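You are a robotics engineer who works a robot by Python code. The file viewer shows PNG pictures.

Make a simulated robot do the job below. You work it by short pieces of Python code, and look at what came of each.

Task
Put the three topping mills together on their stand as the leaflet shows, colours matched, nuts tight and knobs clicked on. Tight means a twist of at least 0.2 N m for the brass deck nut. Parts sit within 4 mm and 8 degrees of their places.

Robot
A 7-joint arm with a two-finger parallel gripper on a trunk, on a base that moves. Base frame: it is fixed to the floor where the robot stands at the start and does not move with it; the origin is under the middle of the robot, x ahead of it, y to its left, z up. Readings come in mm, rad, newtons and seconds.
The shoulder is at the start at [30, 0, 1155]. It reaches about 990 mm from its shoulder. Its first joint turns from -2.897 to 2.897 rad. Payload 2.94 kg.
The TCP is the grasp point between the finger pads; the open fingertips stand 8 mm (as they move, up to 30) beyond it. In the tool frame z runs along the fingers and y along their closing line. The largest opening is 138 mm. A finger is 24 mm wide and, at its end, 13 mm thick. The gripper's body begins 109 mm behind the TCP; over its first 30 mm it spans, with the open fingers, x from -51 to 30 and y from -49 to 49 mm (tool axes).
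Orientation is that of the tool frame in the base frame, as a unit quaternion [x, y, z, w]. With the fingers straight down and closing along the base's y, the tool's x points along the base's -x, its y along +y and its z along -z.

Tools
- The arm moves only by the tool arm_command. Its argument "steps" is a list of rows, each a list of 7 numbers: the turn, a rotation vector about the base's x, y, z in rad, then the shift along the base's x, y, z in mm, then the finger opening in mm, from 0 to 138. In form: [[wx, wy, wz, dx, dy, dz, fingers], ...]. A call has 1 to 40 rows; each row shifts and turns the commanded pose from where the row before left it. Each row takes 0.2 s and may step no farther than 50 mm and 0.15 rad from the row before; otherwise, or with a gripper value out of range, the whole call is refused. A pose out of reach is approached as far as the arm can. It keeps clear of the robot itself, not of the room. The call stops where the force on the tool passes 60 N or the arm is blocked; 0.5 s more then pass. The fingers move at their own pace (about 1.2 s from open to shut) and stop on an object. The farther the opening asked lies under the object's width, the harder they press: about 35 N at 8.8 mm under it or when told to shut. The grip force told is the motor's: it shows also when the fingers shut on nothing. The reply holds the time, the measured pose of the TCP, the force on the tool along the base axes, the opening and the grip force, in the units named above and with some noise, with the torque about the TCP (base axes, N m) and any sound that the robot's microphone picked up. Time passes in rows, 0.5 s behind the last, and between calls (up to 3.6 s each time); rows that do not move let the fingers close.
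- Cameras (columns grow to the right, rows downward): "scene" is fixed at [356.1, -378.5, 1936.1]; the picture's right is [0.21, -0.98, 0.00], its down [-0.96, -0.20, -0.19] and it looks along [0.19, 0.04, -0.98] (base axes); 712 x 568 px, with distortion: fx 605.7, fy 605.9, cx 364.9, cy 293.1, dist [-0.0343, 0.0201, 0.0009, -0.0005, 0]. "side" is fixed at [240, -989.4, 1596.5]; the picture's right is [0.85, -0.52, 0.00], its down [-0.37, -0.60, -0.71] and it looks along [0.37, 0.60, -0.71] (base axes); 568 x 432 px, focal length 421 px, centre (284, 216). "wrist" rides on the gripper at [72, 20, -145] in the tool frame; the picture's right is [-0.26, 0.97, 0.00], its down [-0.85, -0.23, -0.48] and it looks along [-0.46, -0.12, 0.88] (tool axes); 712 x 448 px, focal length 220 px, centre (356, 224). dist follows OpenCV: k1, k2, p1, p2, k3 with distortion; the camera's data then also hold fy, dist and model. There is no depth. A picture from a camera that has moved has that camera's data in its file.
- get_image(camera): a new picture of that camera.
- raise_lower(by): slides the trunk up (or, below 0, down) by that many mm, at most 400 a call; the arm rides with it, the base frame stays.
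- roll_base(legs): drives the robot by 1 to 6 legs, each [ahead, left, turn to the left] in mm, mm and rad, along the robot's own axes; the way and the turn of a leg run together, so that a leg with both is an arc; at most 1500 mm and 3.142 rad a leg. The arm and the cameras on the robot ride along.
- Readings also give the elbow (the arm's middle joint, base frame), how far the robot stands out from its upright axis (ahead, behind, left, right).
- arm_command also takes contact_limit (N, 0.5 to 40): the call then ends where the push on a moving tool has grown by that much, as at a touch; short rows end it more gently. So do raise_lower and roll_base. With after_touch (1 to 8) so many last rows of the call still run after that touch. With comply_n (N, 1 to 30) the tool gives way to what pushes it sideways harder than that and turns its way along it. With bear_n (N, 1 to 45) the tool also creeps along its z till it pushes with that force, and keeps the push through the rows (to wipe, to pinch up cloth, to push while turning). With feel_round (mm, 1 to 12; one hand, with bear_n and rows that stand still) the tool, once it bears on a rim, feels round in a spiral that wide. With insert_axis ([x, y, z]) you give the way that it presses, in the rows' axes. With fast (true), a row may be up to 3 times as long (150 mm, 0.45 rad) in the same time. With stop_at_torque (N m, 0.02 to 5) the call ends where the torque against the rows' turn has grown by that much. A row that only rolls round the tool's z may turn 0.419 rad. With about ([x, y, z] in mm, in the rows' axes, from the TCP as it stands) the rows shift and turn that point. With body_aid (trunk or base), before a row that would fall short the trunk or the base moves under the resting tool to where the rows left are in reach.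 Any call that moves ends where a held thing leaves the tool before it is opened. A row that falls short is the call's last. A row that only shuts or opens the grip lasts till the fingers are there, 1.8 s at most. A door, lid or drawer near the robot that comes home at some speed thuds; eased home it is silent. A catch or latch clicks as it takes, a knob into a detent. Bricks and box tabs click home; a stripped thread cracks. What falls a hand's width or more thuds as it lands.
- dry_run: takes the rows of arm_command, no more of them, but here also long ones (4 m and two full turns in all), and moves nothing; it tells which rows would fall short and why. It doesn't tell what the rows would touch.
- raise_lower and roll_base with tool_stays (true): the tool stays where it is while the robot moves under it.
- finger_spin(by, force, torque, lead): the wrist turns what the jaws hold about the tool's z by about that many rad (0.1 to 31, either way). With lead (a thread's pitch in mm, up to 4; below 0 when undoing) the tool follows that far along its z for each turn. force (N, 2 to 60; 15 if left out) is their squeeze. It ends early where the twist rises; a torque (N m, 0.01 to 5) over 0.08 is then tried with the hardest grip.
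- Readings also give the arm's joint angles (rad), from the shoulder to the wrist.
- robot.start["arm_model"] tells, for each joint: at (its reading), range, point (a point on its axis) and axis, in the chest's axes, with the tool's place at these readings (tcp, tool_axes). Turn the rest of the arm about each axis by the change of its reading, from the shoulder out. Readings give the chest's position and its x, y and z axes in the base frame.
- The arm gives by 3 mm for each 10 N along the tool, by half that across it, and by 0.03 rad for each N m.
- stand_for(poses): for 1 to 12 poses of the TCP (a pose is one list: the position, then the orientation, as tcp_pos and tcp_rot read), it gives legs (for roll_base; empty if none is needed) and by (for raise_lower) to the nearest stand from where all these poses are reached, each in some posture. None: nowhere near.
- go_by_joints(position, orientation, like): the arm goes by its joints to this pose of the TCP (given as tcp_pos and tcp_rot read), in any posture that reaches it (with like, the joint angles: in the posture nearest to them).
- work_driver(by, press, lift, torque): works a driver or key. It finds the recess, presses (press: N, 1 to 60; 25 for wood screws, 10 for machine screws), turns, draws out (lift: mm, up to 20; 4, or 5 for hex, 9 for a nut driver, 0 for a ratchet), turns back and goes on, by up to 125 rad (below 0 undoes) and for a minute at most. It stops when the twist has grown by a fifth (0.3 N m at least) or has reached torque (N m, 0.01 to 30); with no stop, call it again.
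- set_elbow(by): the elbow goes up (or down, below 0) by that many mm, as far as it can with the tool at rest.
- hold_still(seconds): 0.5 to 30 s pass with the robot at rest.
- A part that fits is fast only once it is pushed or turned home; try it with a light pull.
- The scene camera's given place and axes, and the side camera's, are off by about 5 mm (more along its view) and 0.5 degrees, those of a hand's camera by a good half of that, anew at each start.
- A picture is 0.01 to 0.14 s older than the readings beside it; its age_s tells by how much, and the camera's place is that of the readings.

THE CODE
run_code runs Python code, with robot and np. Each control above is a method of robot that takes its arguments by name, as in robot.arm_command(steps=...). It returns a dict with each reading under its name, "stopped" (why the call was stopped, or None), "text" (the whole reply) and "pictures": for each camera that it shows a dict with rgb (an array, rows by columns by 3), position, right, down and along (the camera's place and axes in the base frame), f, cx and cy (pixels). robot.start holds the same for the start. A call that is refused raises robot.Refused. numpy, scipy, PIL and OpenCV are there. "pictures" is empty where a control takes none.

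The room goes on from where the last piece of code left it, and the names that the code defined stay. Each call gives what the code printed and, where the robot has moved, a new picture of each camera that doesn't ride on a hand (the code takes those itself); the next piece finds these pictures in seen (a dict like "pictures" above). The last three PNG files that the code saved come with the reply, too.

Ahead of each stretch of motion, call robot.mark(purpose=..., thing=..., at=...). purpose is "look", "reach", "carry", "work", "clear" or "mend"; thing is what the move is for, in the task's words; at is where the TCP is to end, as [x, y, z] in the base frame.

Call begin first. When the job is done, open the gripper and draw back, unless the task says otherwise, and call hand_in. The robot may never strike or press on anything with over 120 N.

Request:
begin()

```text
The code runs in /workdir/runs/start0.
time: 0.0
tcp_pos: [207.0, -286.7, 1122.9]
tcp_rot: [0.0, 1.0, 0.001, 0.0]
ft_force: [-0.3, 0.5, 0.1]
torque: [0.0, 0.01, 0.03]
opening: 138.2
grip_force: 0.1
joint angles: [0.086, -0.12, -0.873, 2.094, -0.103, 1.127, -0.909]
elbow: [5.0, -24.4, 1518.2]
trunk travel left (down, up): [-375.0, 79.0]
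robot x, y, heading: [2.7, -1.0, -0.001]
stands out: [283.0, 283.0, 283.0, 381.0]
chest position: [-0.7, 0.6, 1154.8]
chest axes: [[1.0, 0.0, 0.0], [0.0, 1.0, 0.0], [0.0, 0.0, 1.0]]
at 0 s; pictures: scene, side
```

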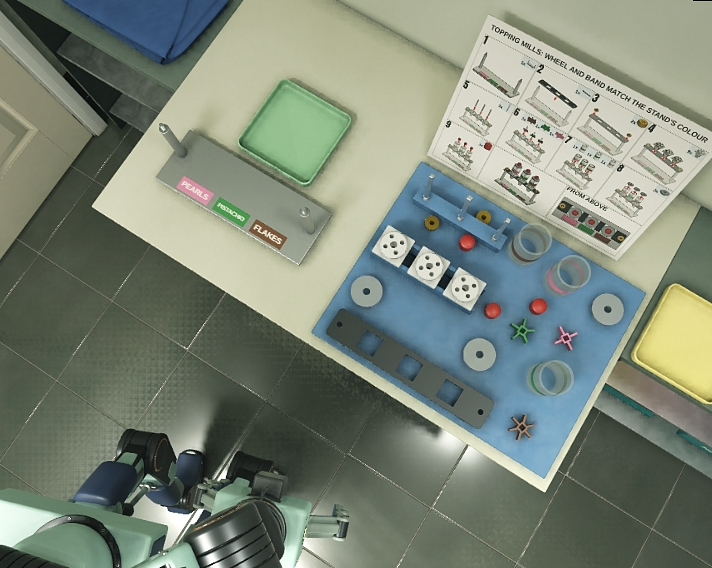

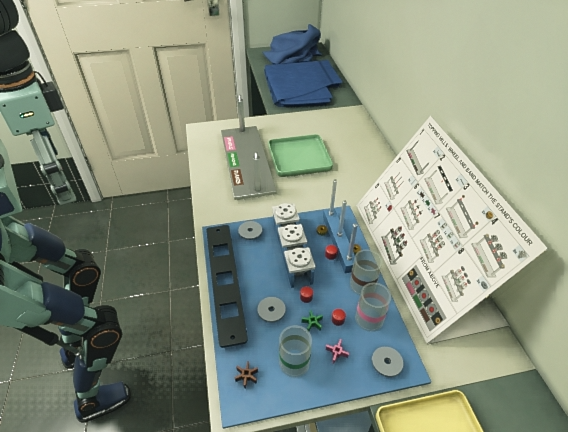

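```python
import cv2, json
from PIL import Image
print(robot.start.keys())
for k,v in robot.start.items():
    if k not in('pictures','text'): print(k,v)
for k,p in robot.start['pictures'].items():
    print(k,{a:(b if a!='rgb' else b.shape) for a,b in p.items()})
def crop(p,x0,y0,x1,y1,s,name):
    im=Image.fromarray(p['rgb'] if isinstance(p,dict) else p).crop((x0,y0,x1,y1))
    im=im.resize((int((x1-x0)*s),int((y1-y0)*s)),Image.LANCZOS); im.save(name)
P=robot.start['pictures']
crop(P['scene'],420,0,712,270,4,'a.png')
crop(P['scene'],300,150,660,490,3.5,'b.png')
crop(P['side'],190,100,560,432,3.5,'c.png')
print([m for m in dir(robot) if not m.startswith('_')])
```

```text
dict_keys(['stopped', 'text', 'time', 'tcp_pos', 'tcp_rot', 'ft_force', 'torque', 'opening', 'grip_force', 'joint angles', 'elbow', 'trunk travel left (down, up)', 'robot x, y, heading', 'stands out', 'chest position', 'chest axes', 'pictures', 'arm_model'])
stopped None
time 0.0
tcp_pos [207.0, -286.7, 1122.9]
tcp_rot [0.0, 1.0, 0.001, 0.0]
ft_force [-0.3, 0.5, 0.1]
torque [0.0, 0.01, 0.03]
opening 138.2
grip_force 0.1
joint angles [0.086, -0.12, -0.873, 2.094, -0.103, 1.127, -0.909]
elbow [5.0, -24.4, 1518.2]
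trunk travel left (down, up) [-375.0, 79.0]
robot x, y, heading [2.7, -1.0, -0.001]
stands out [283.0, 283.0, 283.0, 381.0]
chest position [-0.7, 0.6, 1154.8]
chest axes [[1.0, 0.0, 0.0], [0.0, 1.0, 0.0], [0.0, 0.0, 1.0]]
arm_model {'at': [0.08482, -0.12095, -0.87301, 2.09474, -0.10263, 1.12713, -0.91001], 'range': [[-2.86234, 2.86234], [-1.46608, 2.05949], [-2.56563, 2.56563], [0.03491, 2.56563], [-2.86234, 2.86234], [-2.00713, 2.00713], [-3.00197, 3.00197]], 'point': [[30.0, 0.0, -140.0], [30.0, 0.0, 0.0], [17.0, 1.1, 107.2], [6.2, -24.3, 360.0], [74.5, -117.8, 342.6], [206.4, -287.5, 240.4], [206.4, -287.5, 170.4]], 'axis': [[0.0, 0.0, -1.0], [0.0848, 0.9964, 0.0], [-0.1203, 0.0102, 0.9927], [0.8124, 0.5757, 0.0925], [0.5542, -0.7131, -0.4294], [0.7896, 0.6136, 0.0001], [-0.0001, 0.0002, -1.0]], 'slides': [False, False, False, False, False, False, False], 'tcp': [206.4, -287.5, -31.6], 'tool_axes': [[-1.0, 0.0, 0.0001], [0.0, 1.0, 0.0002], [-0.0001, 0.0002, -1.0]]}
scene {'position': array([ 356.1, -378.5, 1936.1]), 'right': array([ 0.2059, -0.9786,  0.    ]), 'down': array([-0.9604, -0.2021, -0.1919]), 'along': array([ 0.1877,  0.0395, -0.9814]), 'f': 605.7, 'cx': 364.9, 'cy': 293.1, 'fy': 605.9, 'dist': array([-0.0343,  0.0201,  0.0009, -0.0005,  0.    ]), 'model': 'radial', 'age_s': 0.116, 'rgb': (568, 712, 3)}
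wrist {'position': array([ 133.9, -267.8, 1268.6]), 'right': array([ 2.625e-01,  9.650e-01, -9.000e-04]), 'down': array([ 0.8492, -0.2305,  0.4751]), 'along': array([ 0.4583, -0.1255, -0.8799]), 'f': 219.6, 'cx': 356.0, 'cy': 224.0, 'age_s': 0.021, 'rgb': (448, 712, 3)}
side {'position': array([ 240. , -989.4, 1596.5]), 'right': array([ 0.8528, -0.5223,  0.    ]), 'down': array([-0.3688, -0.6023, -0.708 ]), 'along': array([ 0.3697,  0.6037, -0.7063]), 'f': 421.1, 'cx': 284.0, 'cy': 216.0, 'age_s': 0.061, 'rgb': (432, 568, 3)}
['Refused', 'start']
at 0 s; pictures: a.png, b.png, c.png
```

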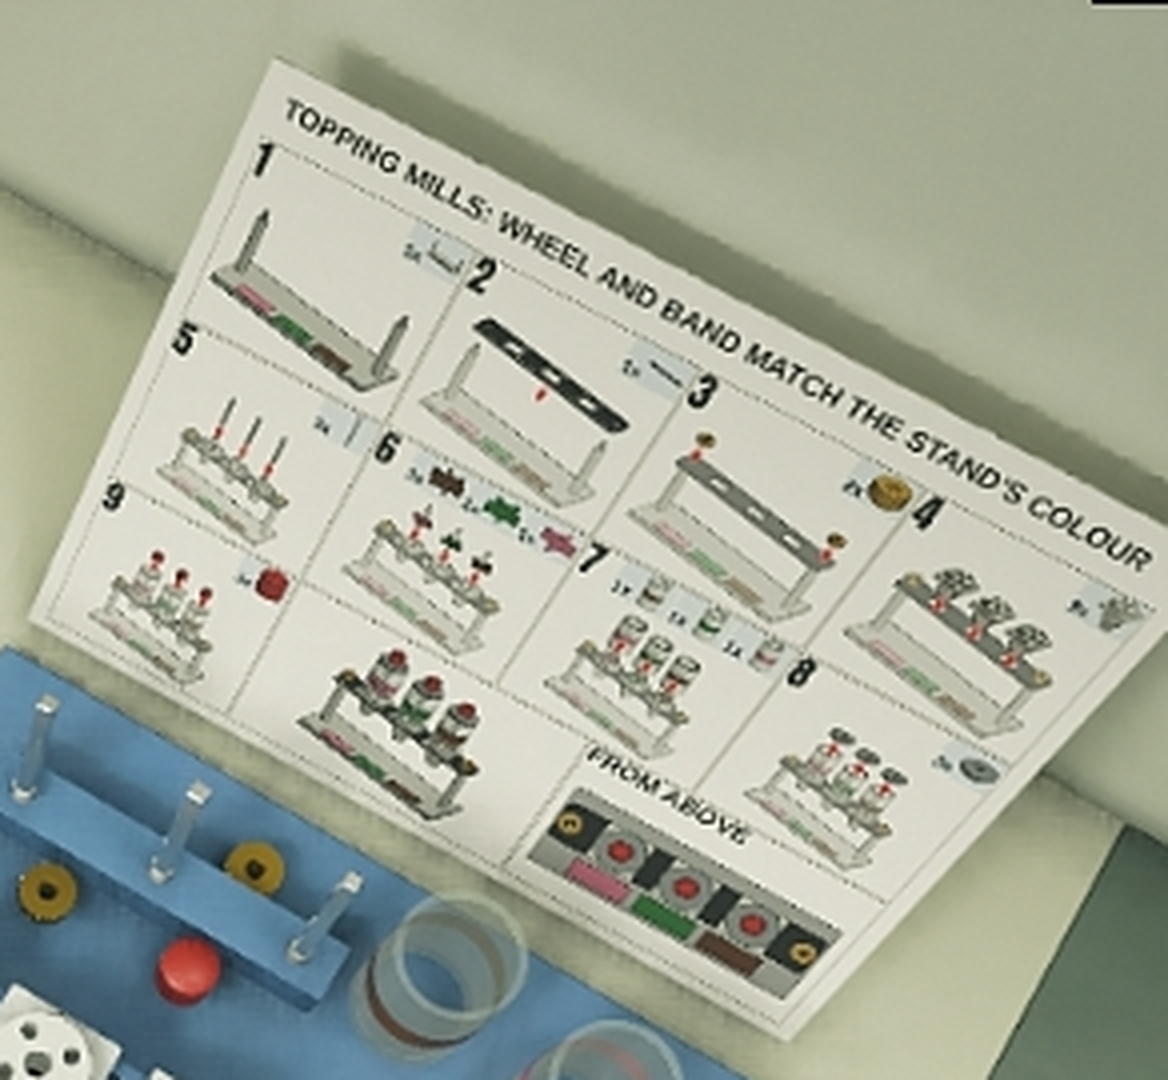

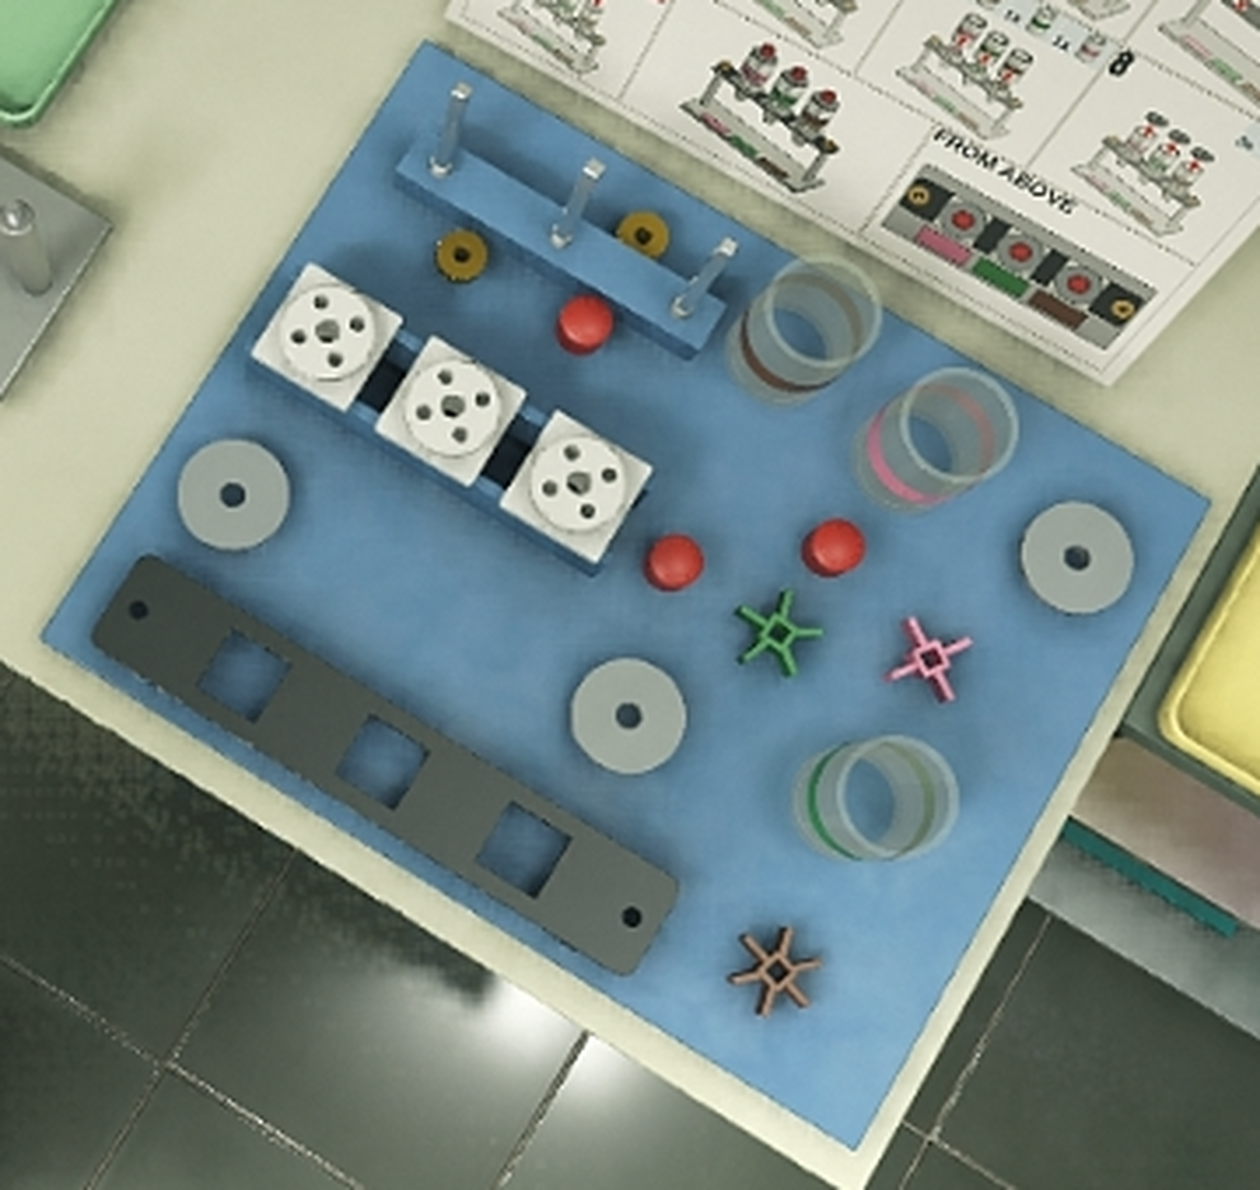

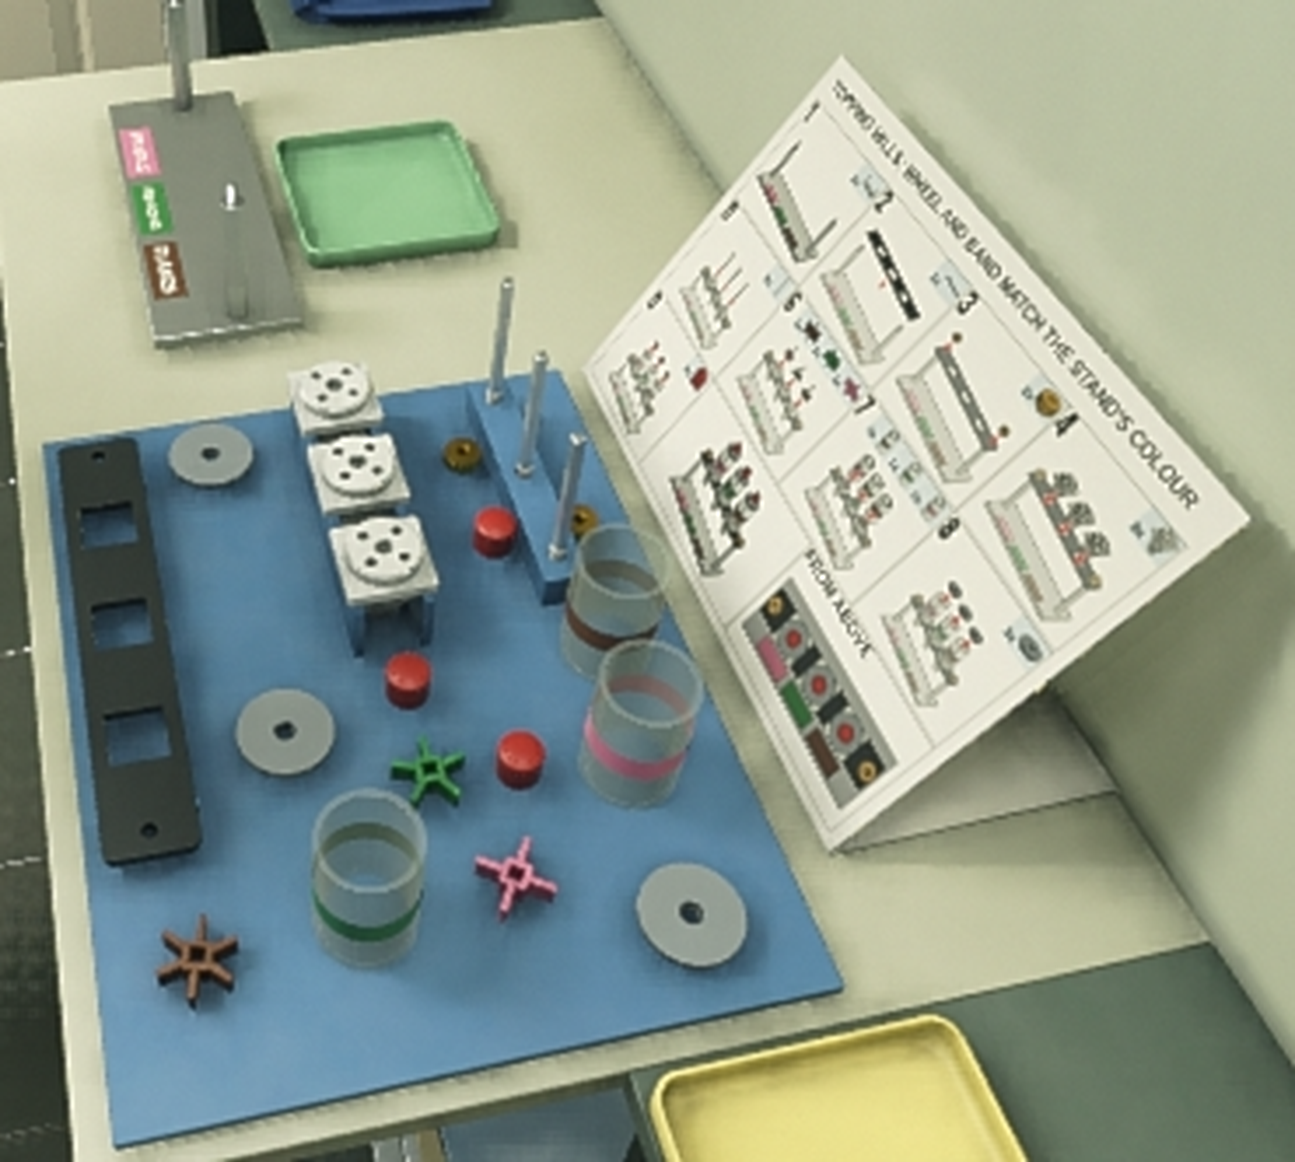

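```python
def grab(cam,n=1):
    ims=[];p=None
    for i in range(n):
        r=robot.get_image(camera=cam); p=r['pictures'][cam]; ims.append(p['rgb'].astype(np.float32))
    p=dict(p); p['f32']=np.mean(ims,0); p['rgb']=np.clip(p['f32']+.5,0,255).astype(np.uint8); p['r']={k:v for k,v in r.items() if k!='pictures'}
    return p
S0=grab('scene',8); D0=grab('side',8); W0=grab('wrist',4)
print(W0['r']['text'])
crop(W0,0,0,712,448,2,'a.png')
# rectified leaflet
src=np.float32([[489,14.5],[712+10,135],[616,260],[427.5,155]])
H=cv2.getPerspectiveTransform(src,np.float32([[0,0],[1600,0],[1600,1100],[0,1100]]))
Image.fromarray(cv2.warpPerspective(S0['rgb'],H,(1600,1100),flags=cv2.INTER_CUBIC)).save('b.png')
crop(S0,140,60,380,290,5,'c.png')
```

```text
taken
at 0 s; pictures: a.png, b.png, c.png
```

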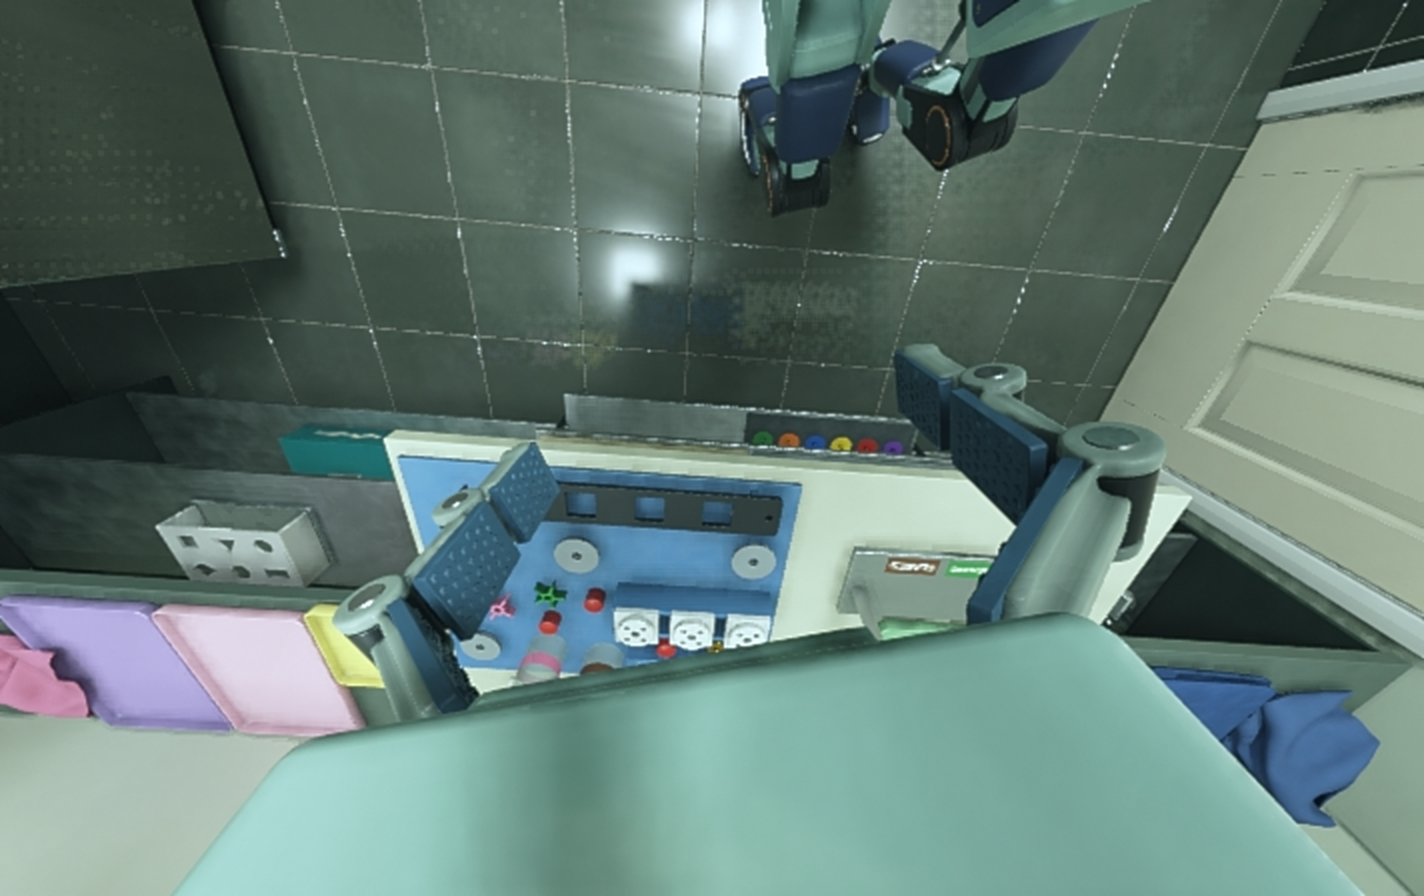

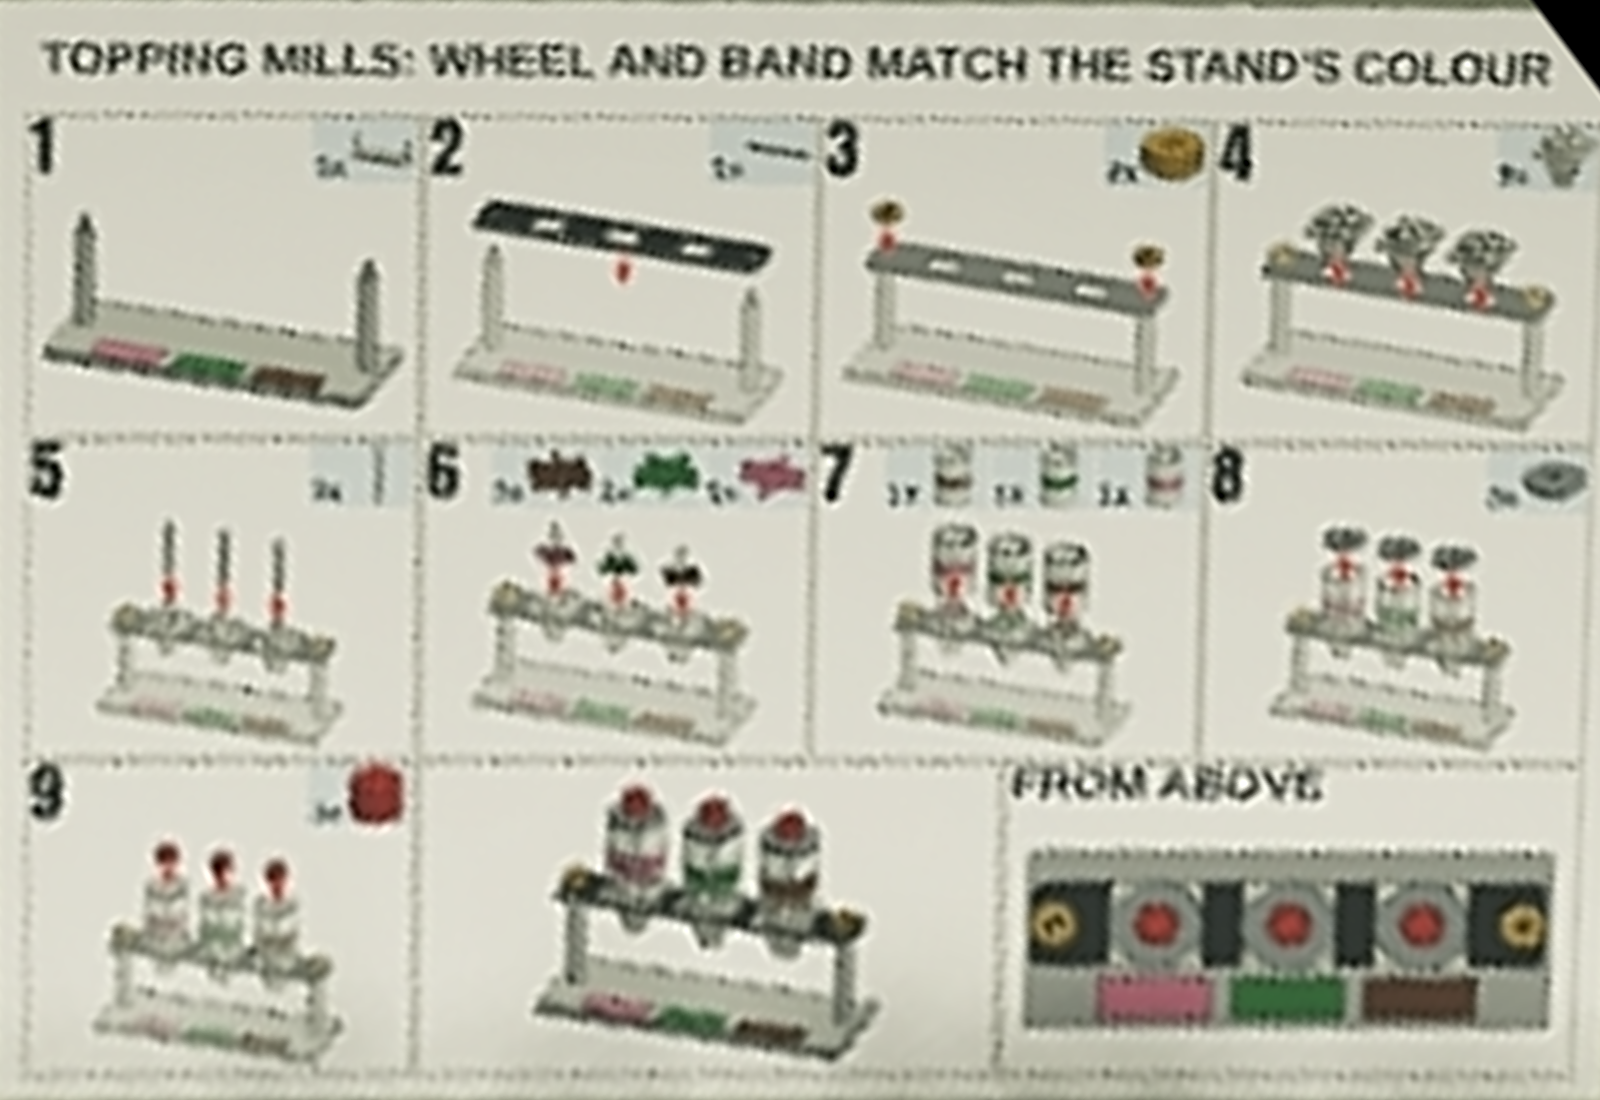

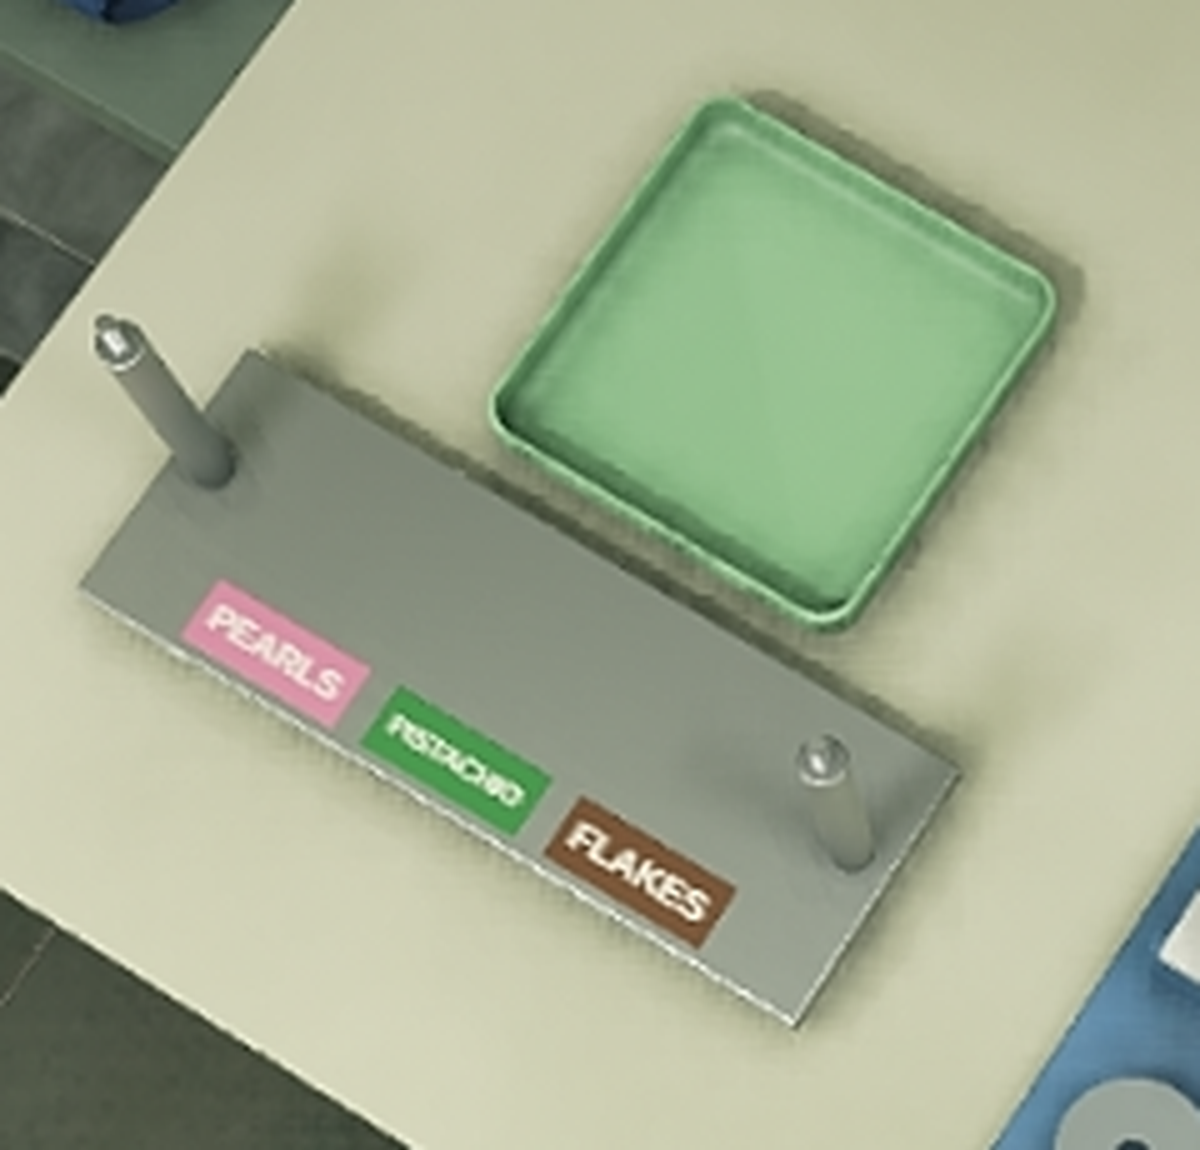

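```python
from scipy.spatial.transform import Rotation as Rot
from scipy.optimize import least_squares
from PIL import ImageDraw
np.set_printoptions(precision=2,suppress=True,linewidth=160)
def camR(p):
    R=np.array([p['right'],p['down'],p['along']],float)
    U,_,V=np.linalg.svd(R); return U@V
def Kof(p): return np.array([[p['f'],0,p['cx']],[0,p.get('fy',p['f']),p['cy']],[0,0,1.]])
def proj(p,X):
    X=np.atleast_2d(np.array(X,float)); c=(X-p['position'])@camR(p).T
    x=c[:,0]/c[:,2];y=c[:,1]/c[:,2]
    if 'dist' in p:
        k1,k2,p1,p2,k3=p['dist']; r2=x*x+y*y; g=1+k1*r2+k2*r2*r2+k3*r2**3
        x,y=x*g+2*p1*x*y+p2*(r2+2*x*x), y*g+p1*(r2+2*y*y)+2*p2*x*y
    return np.stack([p['f']*x+p['cx'],p.get('fy',p['f'])*y+p['cy']],1)
def ray(p,uv):
    uv=np.array(uv,float).reshape(-1,1,2)
    n=cv2.undistortPoints(uv,Kof(p),np.array(p.get('dist',np.zeros(5)),float)).reshape(-1,2)
    d=np.c_[n,np.ones(len(n))]@camR(p); return d/np.linalg.norm(d,axis=1,keepdims=True)
def onz(p,uv,z):
    d=ray(p,uv); X=p['position']+d*((z-p['position'][2])/d[:,2])[:,None]; return X[0] if len(X)==1 else X
def tri(*obs):
    A=np.zeros((3,3));b=np.zeros(3)
    for p,uv in obs:
        d=ray(p,uv)[0];M=np.eye(3)-np.outer(d,d);A+=M;b+=M@p['position']
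    X=np.linalg.solve(A,b); return X,[ (proj(p,X)[0]-uv) for p,uv in obs]
def gcrop(p,x0,y0,x1,y1,s,name,pts=None,step=10,lines=None,gain=1.0):
    a=p['rgb'] if isinstance(p,dict) else p
    if gain!=1: a=(255*(a/255.)**(1/gain)).astype(np.uint8)
    x0,y0,x1,y1=[int(round(v)) for v in (x0,y0,x1,y1)]
    im=Image.fromarray(a).crop((x0,y0,x1,y1)).resize((int((x1-x0)*s),int((y1-y0)*s)),Image.BICUBIC)
    d=ImageDraw.Draw(im)
    T=lambda q:((q[0]-x0+.5)*s,(q[1]-y0+.5)*s)
    for x in range((x0//step+1)*step,x1,step):
        X=(x-x0+.5)*s; d.line([(X,0),(X,8)],fill=(255,255,0)); d.text((X+2,8),str(x),fill=(255,0,0))
    for y in range((y0//step+1)*step,y1,step):
        Y=(y-y0+.5)*s; d.line([(0,Y),(8,Y)],fill=(255,255,0)); d.text((10,Y-5),str(y),fill=(255,0,0))
    if pts is not None:
        for q in np.atleast_2d(pts):
            X,Y=T(q); d.line([(X-4,Y),(X+4,Y)],fill=(255,0,255)); d.line([(X,Y-4),(X,Y+4)],fill=(255,0,255))
    if lines is not None:
        for L in lines: d.line([T(q) for q in L],fill=(255,0,0))
    if name: im.save(name)
    return im
gcrop(S0,340,160,530,330,7,'a.png'); gcrop(D0,230,165,400,310,8,'b.png'); gcrop(D0,200,85,300,210,9,'c.png')
```

```text
at 0 s; pictures: a.png, b.png, c.png
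```

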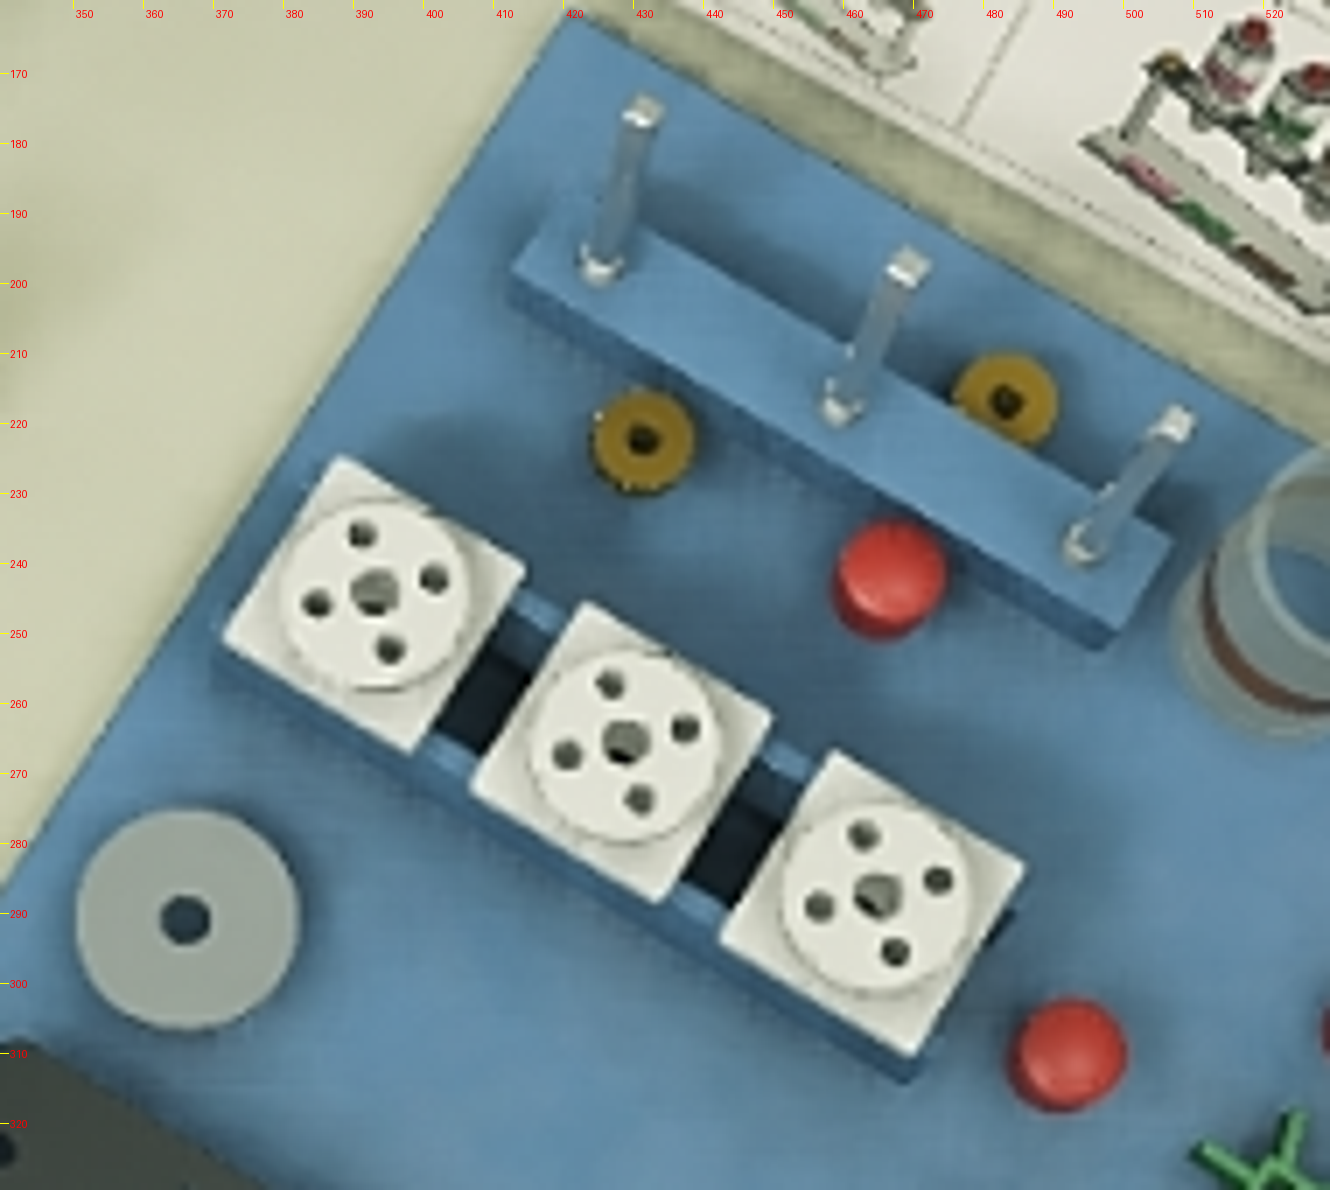

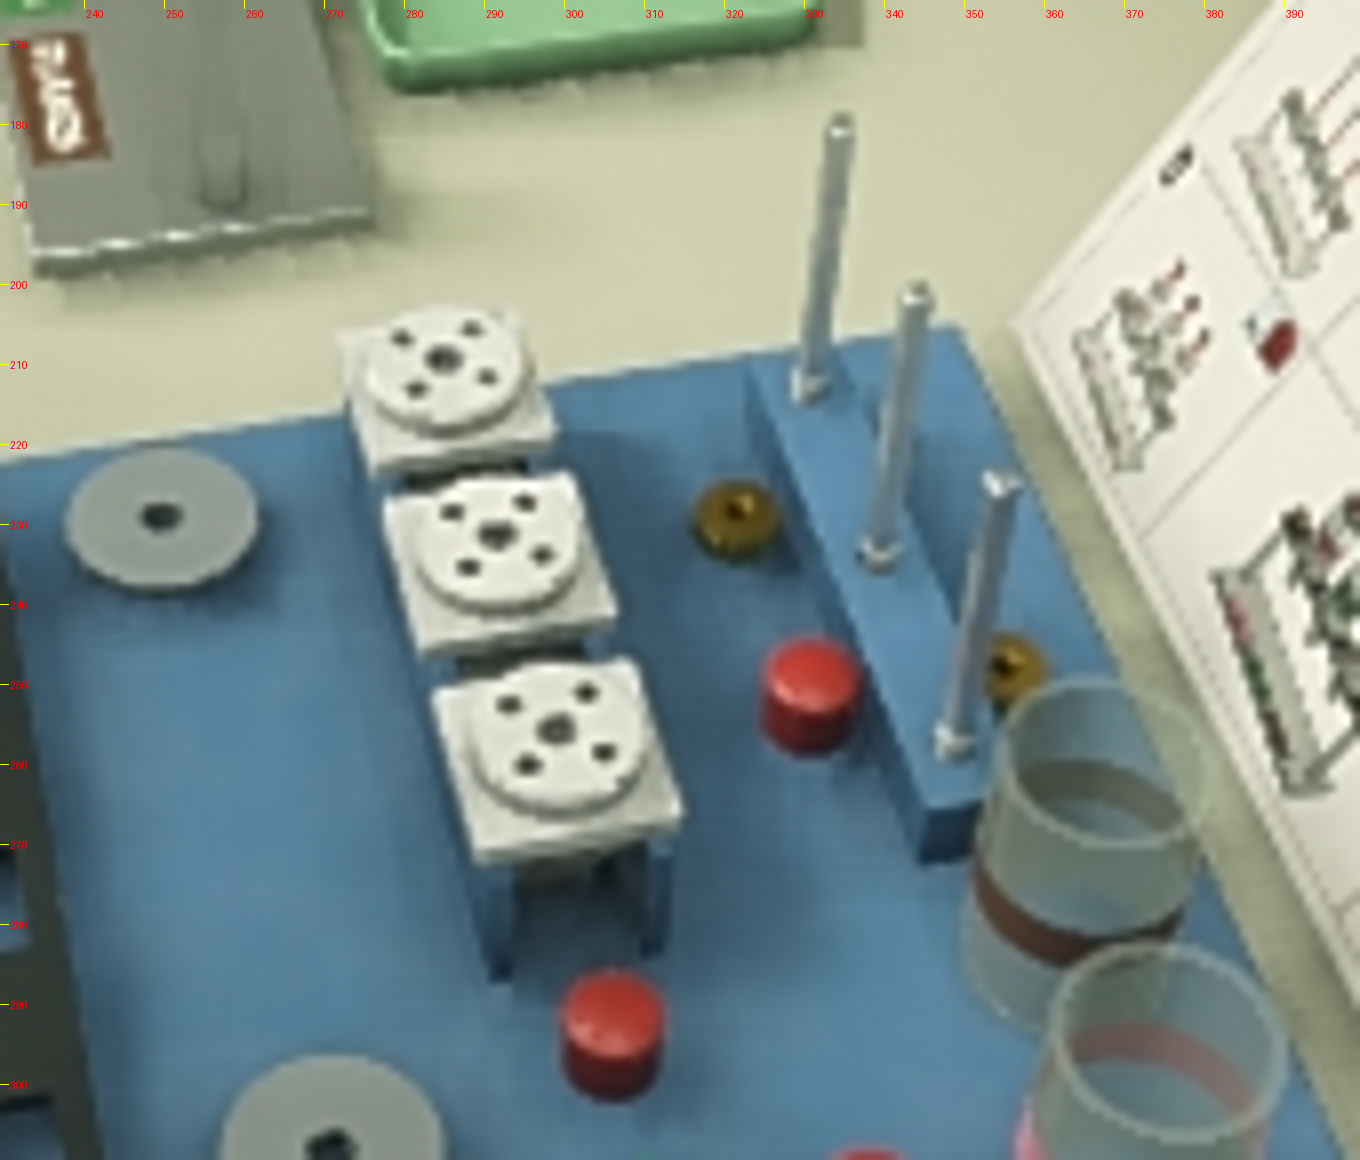

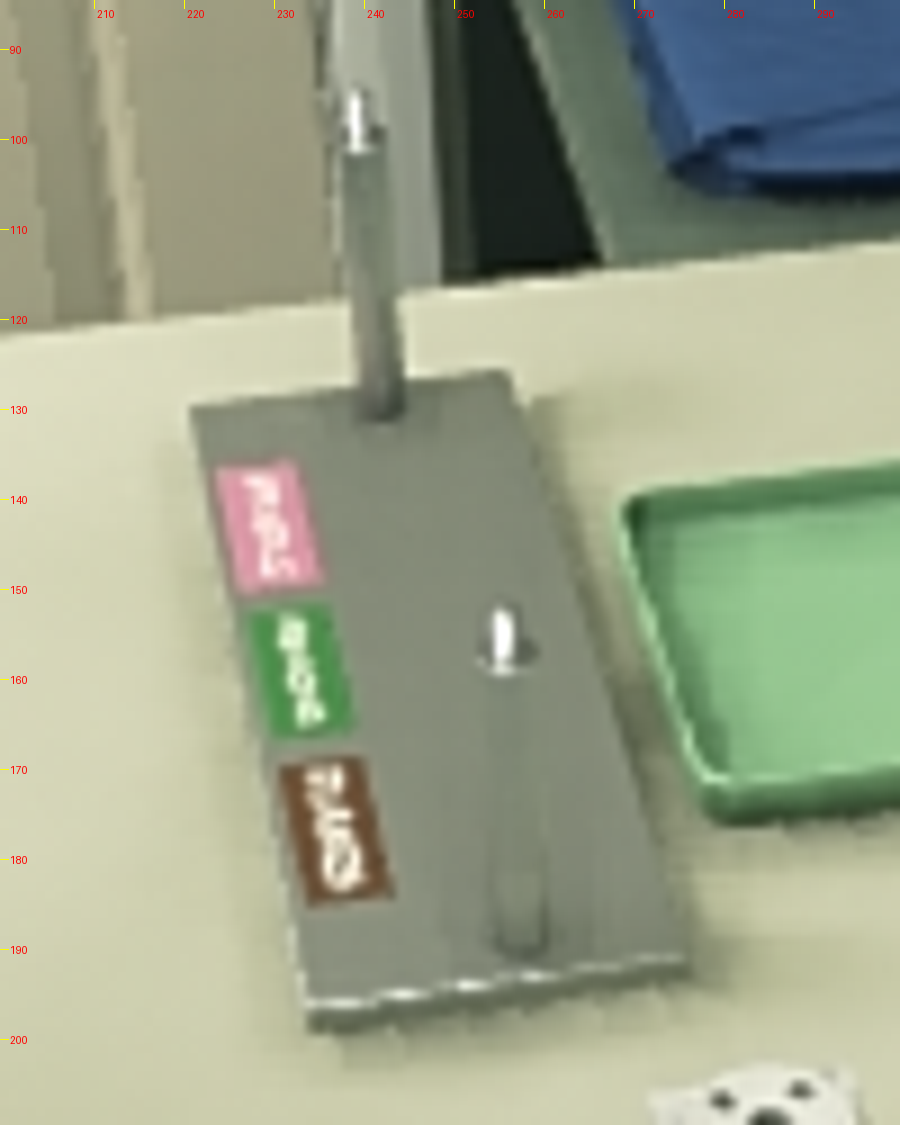

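```python
def uv(x0,y0,s): return lambda X,Y:(x0+X/s-.5,y0+Y/s-.5)
a=uv(340,160,7); b=uv(230,165,8); c=uv(200,85,9); s5=uv(140,60,5); sb=uv(300,150,3.5); dc=uv(190,100,3.5)
F={
'body1':(a(374,591),b(443,358)),'body2':(a(626,742),b(496,535)),'body3':(a(877,894),b(556,729)),
'body3c1':(a(720,937),b(434,690)),'body3c2':(a(913,1056),b(477,848)),'body3c3':(a(1025,868),b(682,815)),'body3c4':(a(835,749),b(634,658)),
'lid1':(a(185,920),b(160,516)),'lid2':(sb(628,715),dc(285,731)),'lid3':(sb(1077,557),dc(691,912)),
'nut1':(a(644,439),b(737,510)),'nut2':(a(1007,401),b(1006,664)),
'sh1top':(a(643,108),b(841,124)),'sh2top':(a(909,264),b(917,294)),'sh3top':(a(1176,421),b(1002,480)),
'sh1col':(a(601,264),b(810,385)),'sh2col':(a(842,404),b(879,552)),'sh3col':(a(1085,544),b(954,739)),
'knob1':(a(892,572),b(812,675)),'knob2':(a(1072,1048),b(613,1012)),'knob3':(sb(837,545),dc(521,749)),
'st_c1':(s5(82,584),c(190,408)),'st_c2':(s5(254,349),c(508,371)),'st_c3':(s5(959,773),c(690,958)),'st_c4':(s5(796,1025),c(307,1005)),
'postLtop':(s5(107,324),c(355,95)),'postRtop':(s5(818,745),c(502,612)),
'postLsh':(s5(119,346),c(358,137)),'postRsh':(s5(824,760),c(506,655)),
'deckh1':(sb(138,609),dc(98,456)),'deckh2':(sb(632,916),dc(149,829)),
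'mat1':(sb(41,637),dc(43,443)),'mat2':(sb(424,41),dc(556,370)),'mat3':(sb(1211,500),dc(843,987)),'mat4':(sb(856,1150),dc(117,1143)),
'whG':(sb(779,632),dc(429,768)),'whP':(sb(932,658),dc(517,873)),'whB':(sb(777,971),dc(197,954)),
'tubeB':(sb(822,313),dc(620,561)),'tubeP':(sb(960,423),dc(650,684)),'tubeG':(sb(896,798),dc(369,840)),
'rackc':(a(1113,626),b(925,808)),
}
for k,(u1,u2) in F.items():
    X,e=tri((S0,u1),(D0,u2)); print(k,X,e[0],e[1])
print('table',onz(S0,[[93,207],[546,491]],850))
```

```text
body1 [ 641.53 -363.12  884.99] [-3.65  7.02] [ 5.4  -2.09]
body2 [ 616.05 -433.72  884.52] [-3.67  6.98] [ 5.63 -2.17]
body3 [ 591.07 -503.43  883.77] [-3.58  6.73] [ 5.72 -2.18]
body3c1 [ 573.82 -467.5   874.77] [-3.45  6.77] [ 5.63 -2.12]
body3c2 [ 554.14 -521.11  874.85] [-3.36  6.58] [ 5.68 -2.14]
body3c3 [ 608.04 -540.35  874.46] [-3.6   6.51] [ 5.68 -2.18]
body3c4 [ 628.32 -487.09  875.09] [-3.63  6.63] [ 5.55 -2.15]
lid1 [ 557.36 -331.86  832.69] [-3.3   7.02] [ 5.42 -1.95]
lid2 [ 486.79 -557.64  830.75] [-3.1   6.71] [ 5.98 -2.25]
lid3 [ 618.23 -774.79  832.42] [-4.01  6.18] [ 6.61 -2.42]
nut1 [ 712.06 -425.04  834.94] [-3.85  6.87] [ 5.49 -2.21]
nut2 [ 743.63 -519.11  835.07] [-3.99  6.52] [ 5.57 -2.24]
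sh1top [ 754.32 -403.41  958.03] [-4.26  7.17] [ 5.49 -2.37]
sh2top [ 728.69 -473.87  957.61] [-4.34  7.07] [ 5.73 -2.42]
sh3top [ 703.28 -543.7   957.79] [-4.36  6.84] [ 5.92 -2.43]
sh1col [ 753.25 -403.95  850.76] [-3.8   6.61] [ 5.18 -2.13]
sh2col [ 727.76 -474.15  851.75] [-3.86  6.55] [ 5.41 -2.18]
sh3col [ 702.73 -543.95  851.49] [-4.05  6.71] [ 5.84 -2.32]
knob1 [ 687.78 -496.53  841.43] [-3.82  6.65] [ 5.59 -2.22]
knob2 [ 570.74 -565.77  841.49] [-3.52  6.7 ] [ 5.97 -2.28]
knob3 [ 596.14 -647.16  841.44] [-3.64  6.33] [ 6.02 -2.3 ]
st_c1 [692.97 114.67 827.78] [-3.85  8.42] [ 5.19 -1.86]
st_c2 [801.56  74.26 829.56] [-3.76  8.02] [ 4.87 -1.97]
st_c3 [ 692.06 -235.39  824.93] [-3.41  6.73] [ 4.85 -1.87]
st_c4 [ 580.83 -197.76  828.8 ] [-3.4   7.33] [ 5.28 -1.85]
postLtop [749.28  76.61 954.2 ] [-3.94  8.44] [ 4.95 -1.96]
postRtop [ 651.83 -202.03  950.46] [-3.89  7.87] [ 5.41 -2.07]
postLsh [749.21  77.63 937.75] [-3.8   8.12] [ 4.8  -1.88]
postRsh [ 651.81 -202.7   935.55] [-3.8   7.68] [ 5.31 -2.02]
deckh1 [ 486.84 -296.59  836.71] [-3.16  7.27] [ 5.59 -1.88]
deckh2 [ 385.82 -577.02  837.6 ] [-2.64  6.85] [ 6.24 -2.34]
mat1 [ 463.58 -248.45  819.74] [-3.11  7.37] [ 5.57 -1.81]
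mat2 [ 833.8 -381.1  819.9] [-4.29  7.37] [ 5.63 -2.42]
mat3 [ 667.29 -846.42  817.97] [-4.56  6.26] [ 7.26 -2.48]
mat4 [ 296.33 -713.27  819.96] [-1.88  5.99] [ 6.04 -2.57]
whG [ 545.24 -626.33  835.15] [-3.45  6.59] [ 6.15 -2.35]
whP [ 548.96 -707.07  835.1 ] [-3.45  6.2 ] [ 6.19 -2.35]
whB [ 374.58 -654.8   834.75] [-2.49  6.49] [ 6.23 -2.45]
tubeB [ 695.65 -604.07  908.44] [-4.43  6.87] [ 6.28 -2.5 ]
tubeP [ 654.47 -680.94  906.4 ] [-4.5   6.85] [ 6.74 -2.59]
tubeG [ 465.86 -679.17  906.74] [-3.03  6.2 ] [ 6.07 -2.3 ]
rackc [ 683.98 -556.03  845.18] [-4.01  6.73] [ 5.92 -2.34]
table [[ 620.57  202.72  850.  ]
 [ 287.85 -712.53  850.  ]]
at 0 s; pictures: none, as the robot has not moved
```

```python
gcrop(W0,185,205,405,350,6,'a.png'); gcrop(W0,395,160,615,330,6,'b.png')
im1=gcrop(S0,230,440,370,568,5,None,pts=proj(S0,[207,-286.7,1122.9])); im2=gcrop(D0,0,80,110,220,5,None,pts=proj(D0,[207,-286.7,1122.9]))
def side_by_side(ims,name):
    W=sum(i.width for i in ims);Hh=max(i.height for i in ims);o=Image.new('RGB',(W,Hh));x=0
    for i in ims:o.paste(i,(x,0));x+=i.width
    o.save(name)
side_by_side([im1,im2],'c.png')
print({k:v for k,v in W0.items() if k not in('rgb','f32')})
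```

```text
{'position': array([ 133.9, -267.8, 1268.6]), 'right': array([ 0.26,  0.96, -0.  ]), 'down': array([ 0.85, -0.23,  0.48]), 'along': array([ 0.46, -0.13, -0.88]), 'f': 219.6, 'cx': 356.0, 'cy': 224.0, 'age_s': 0.021, 'r': {'stopped': None, 'text': 'taken', 'taken': ''}}
at 0 s; pictures: a.png, b.png, c.png
```

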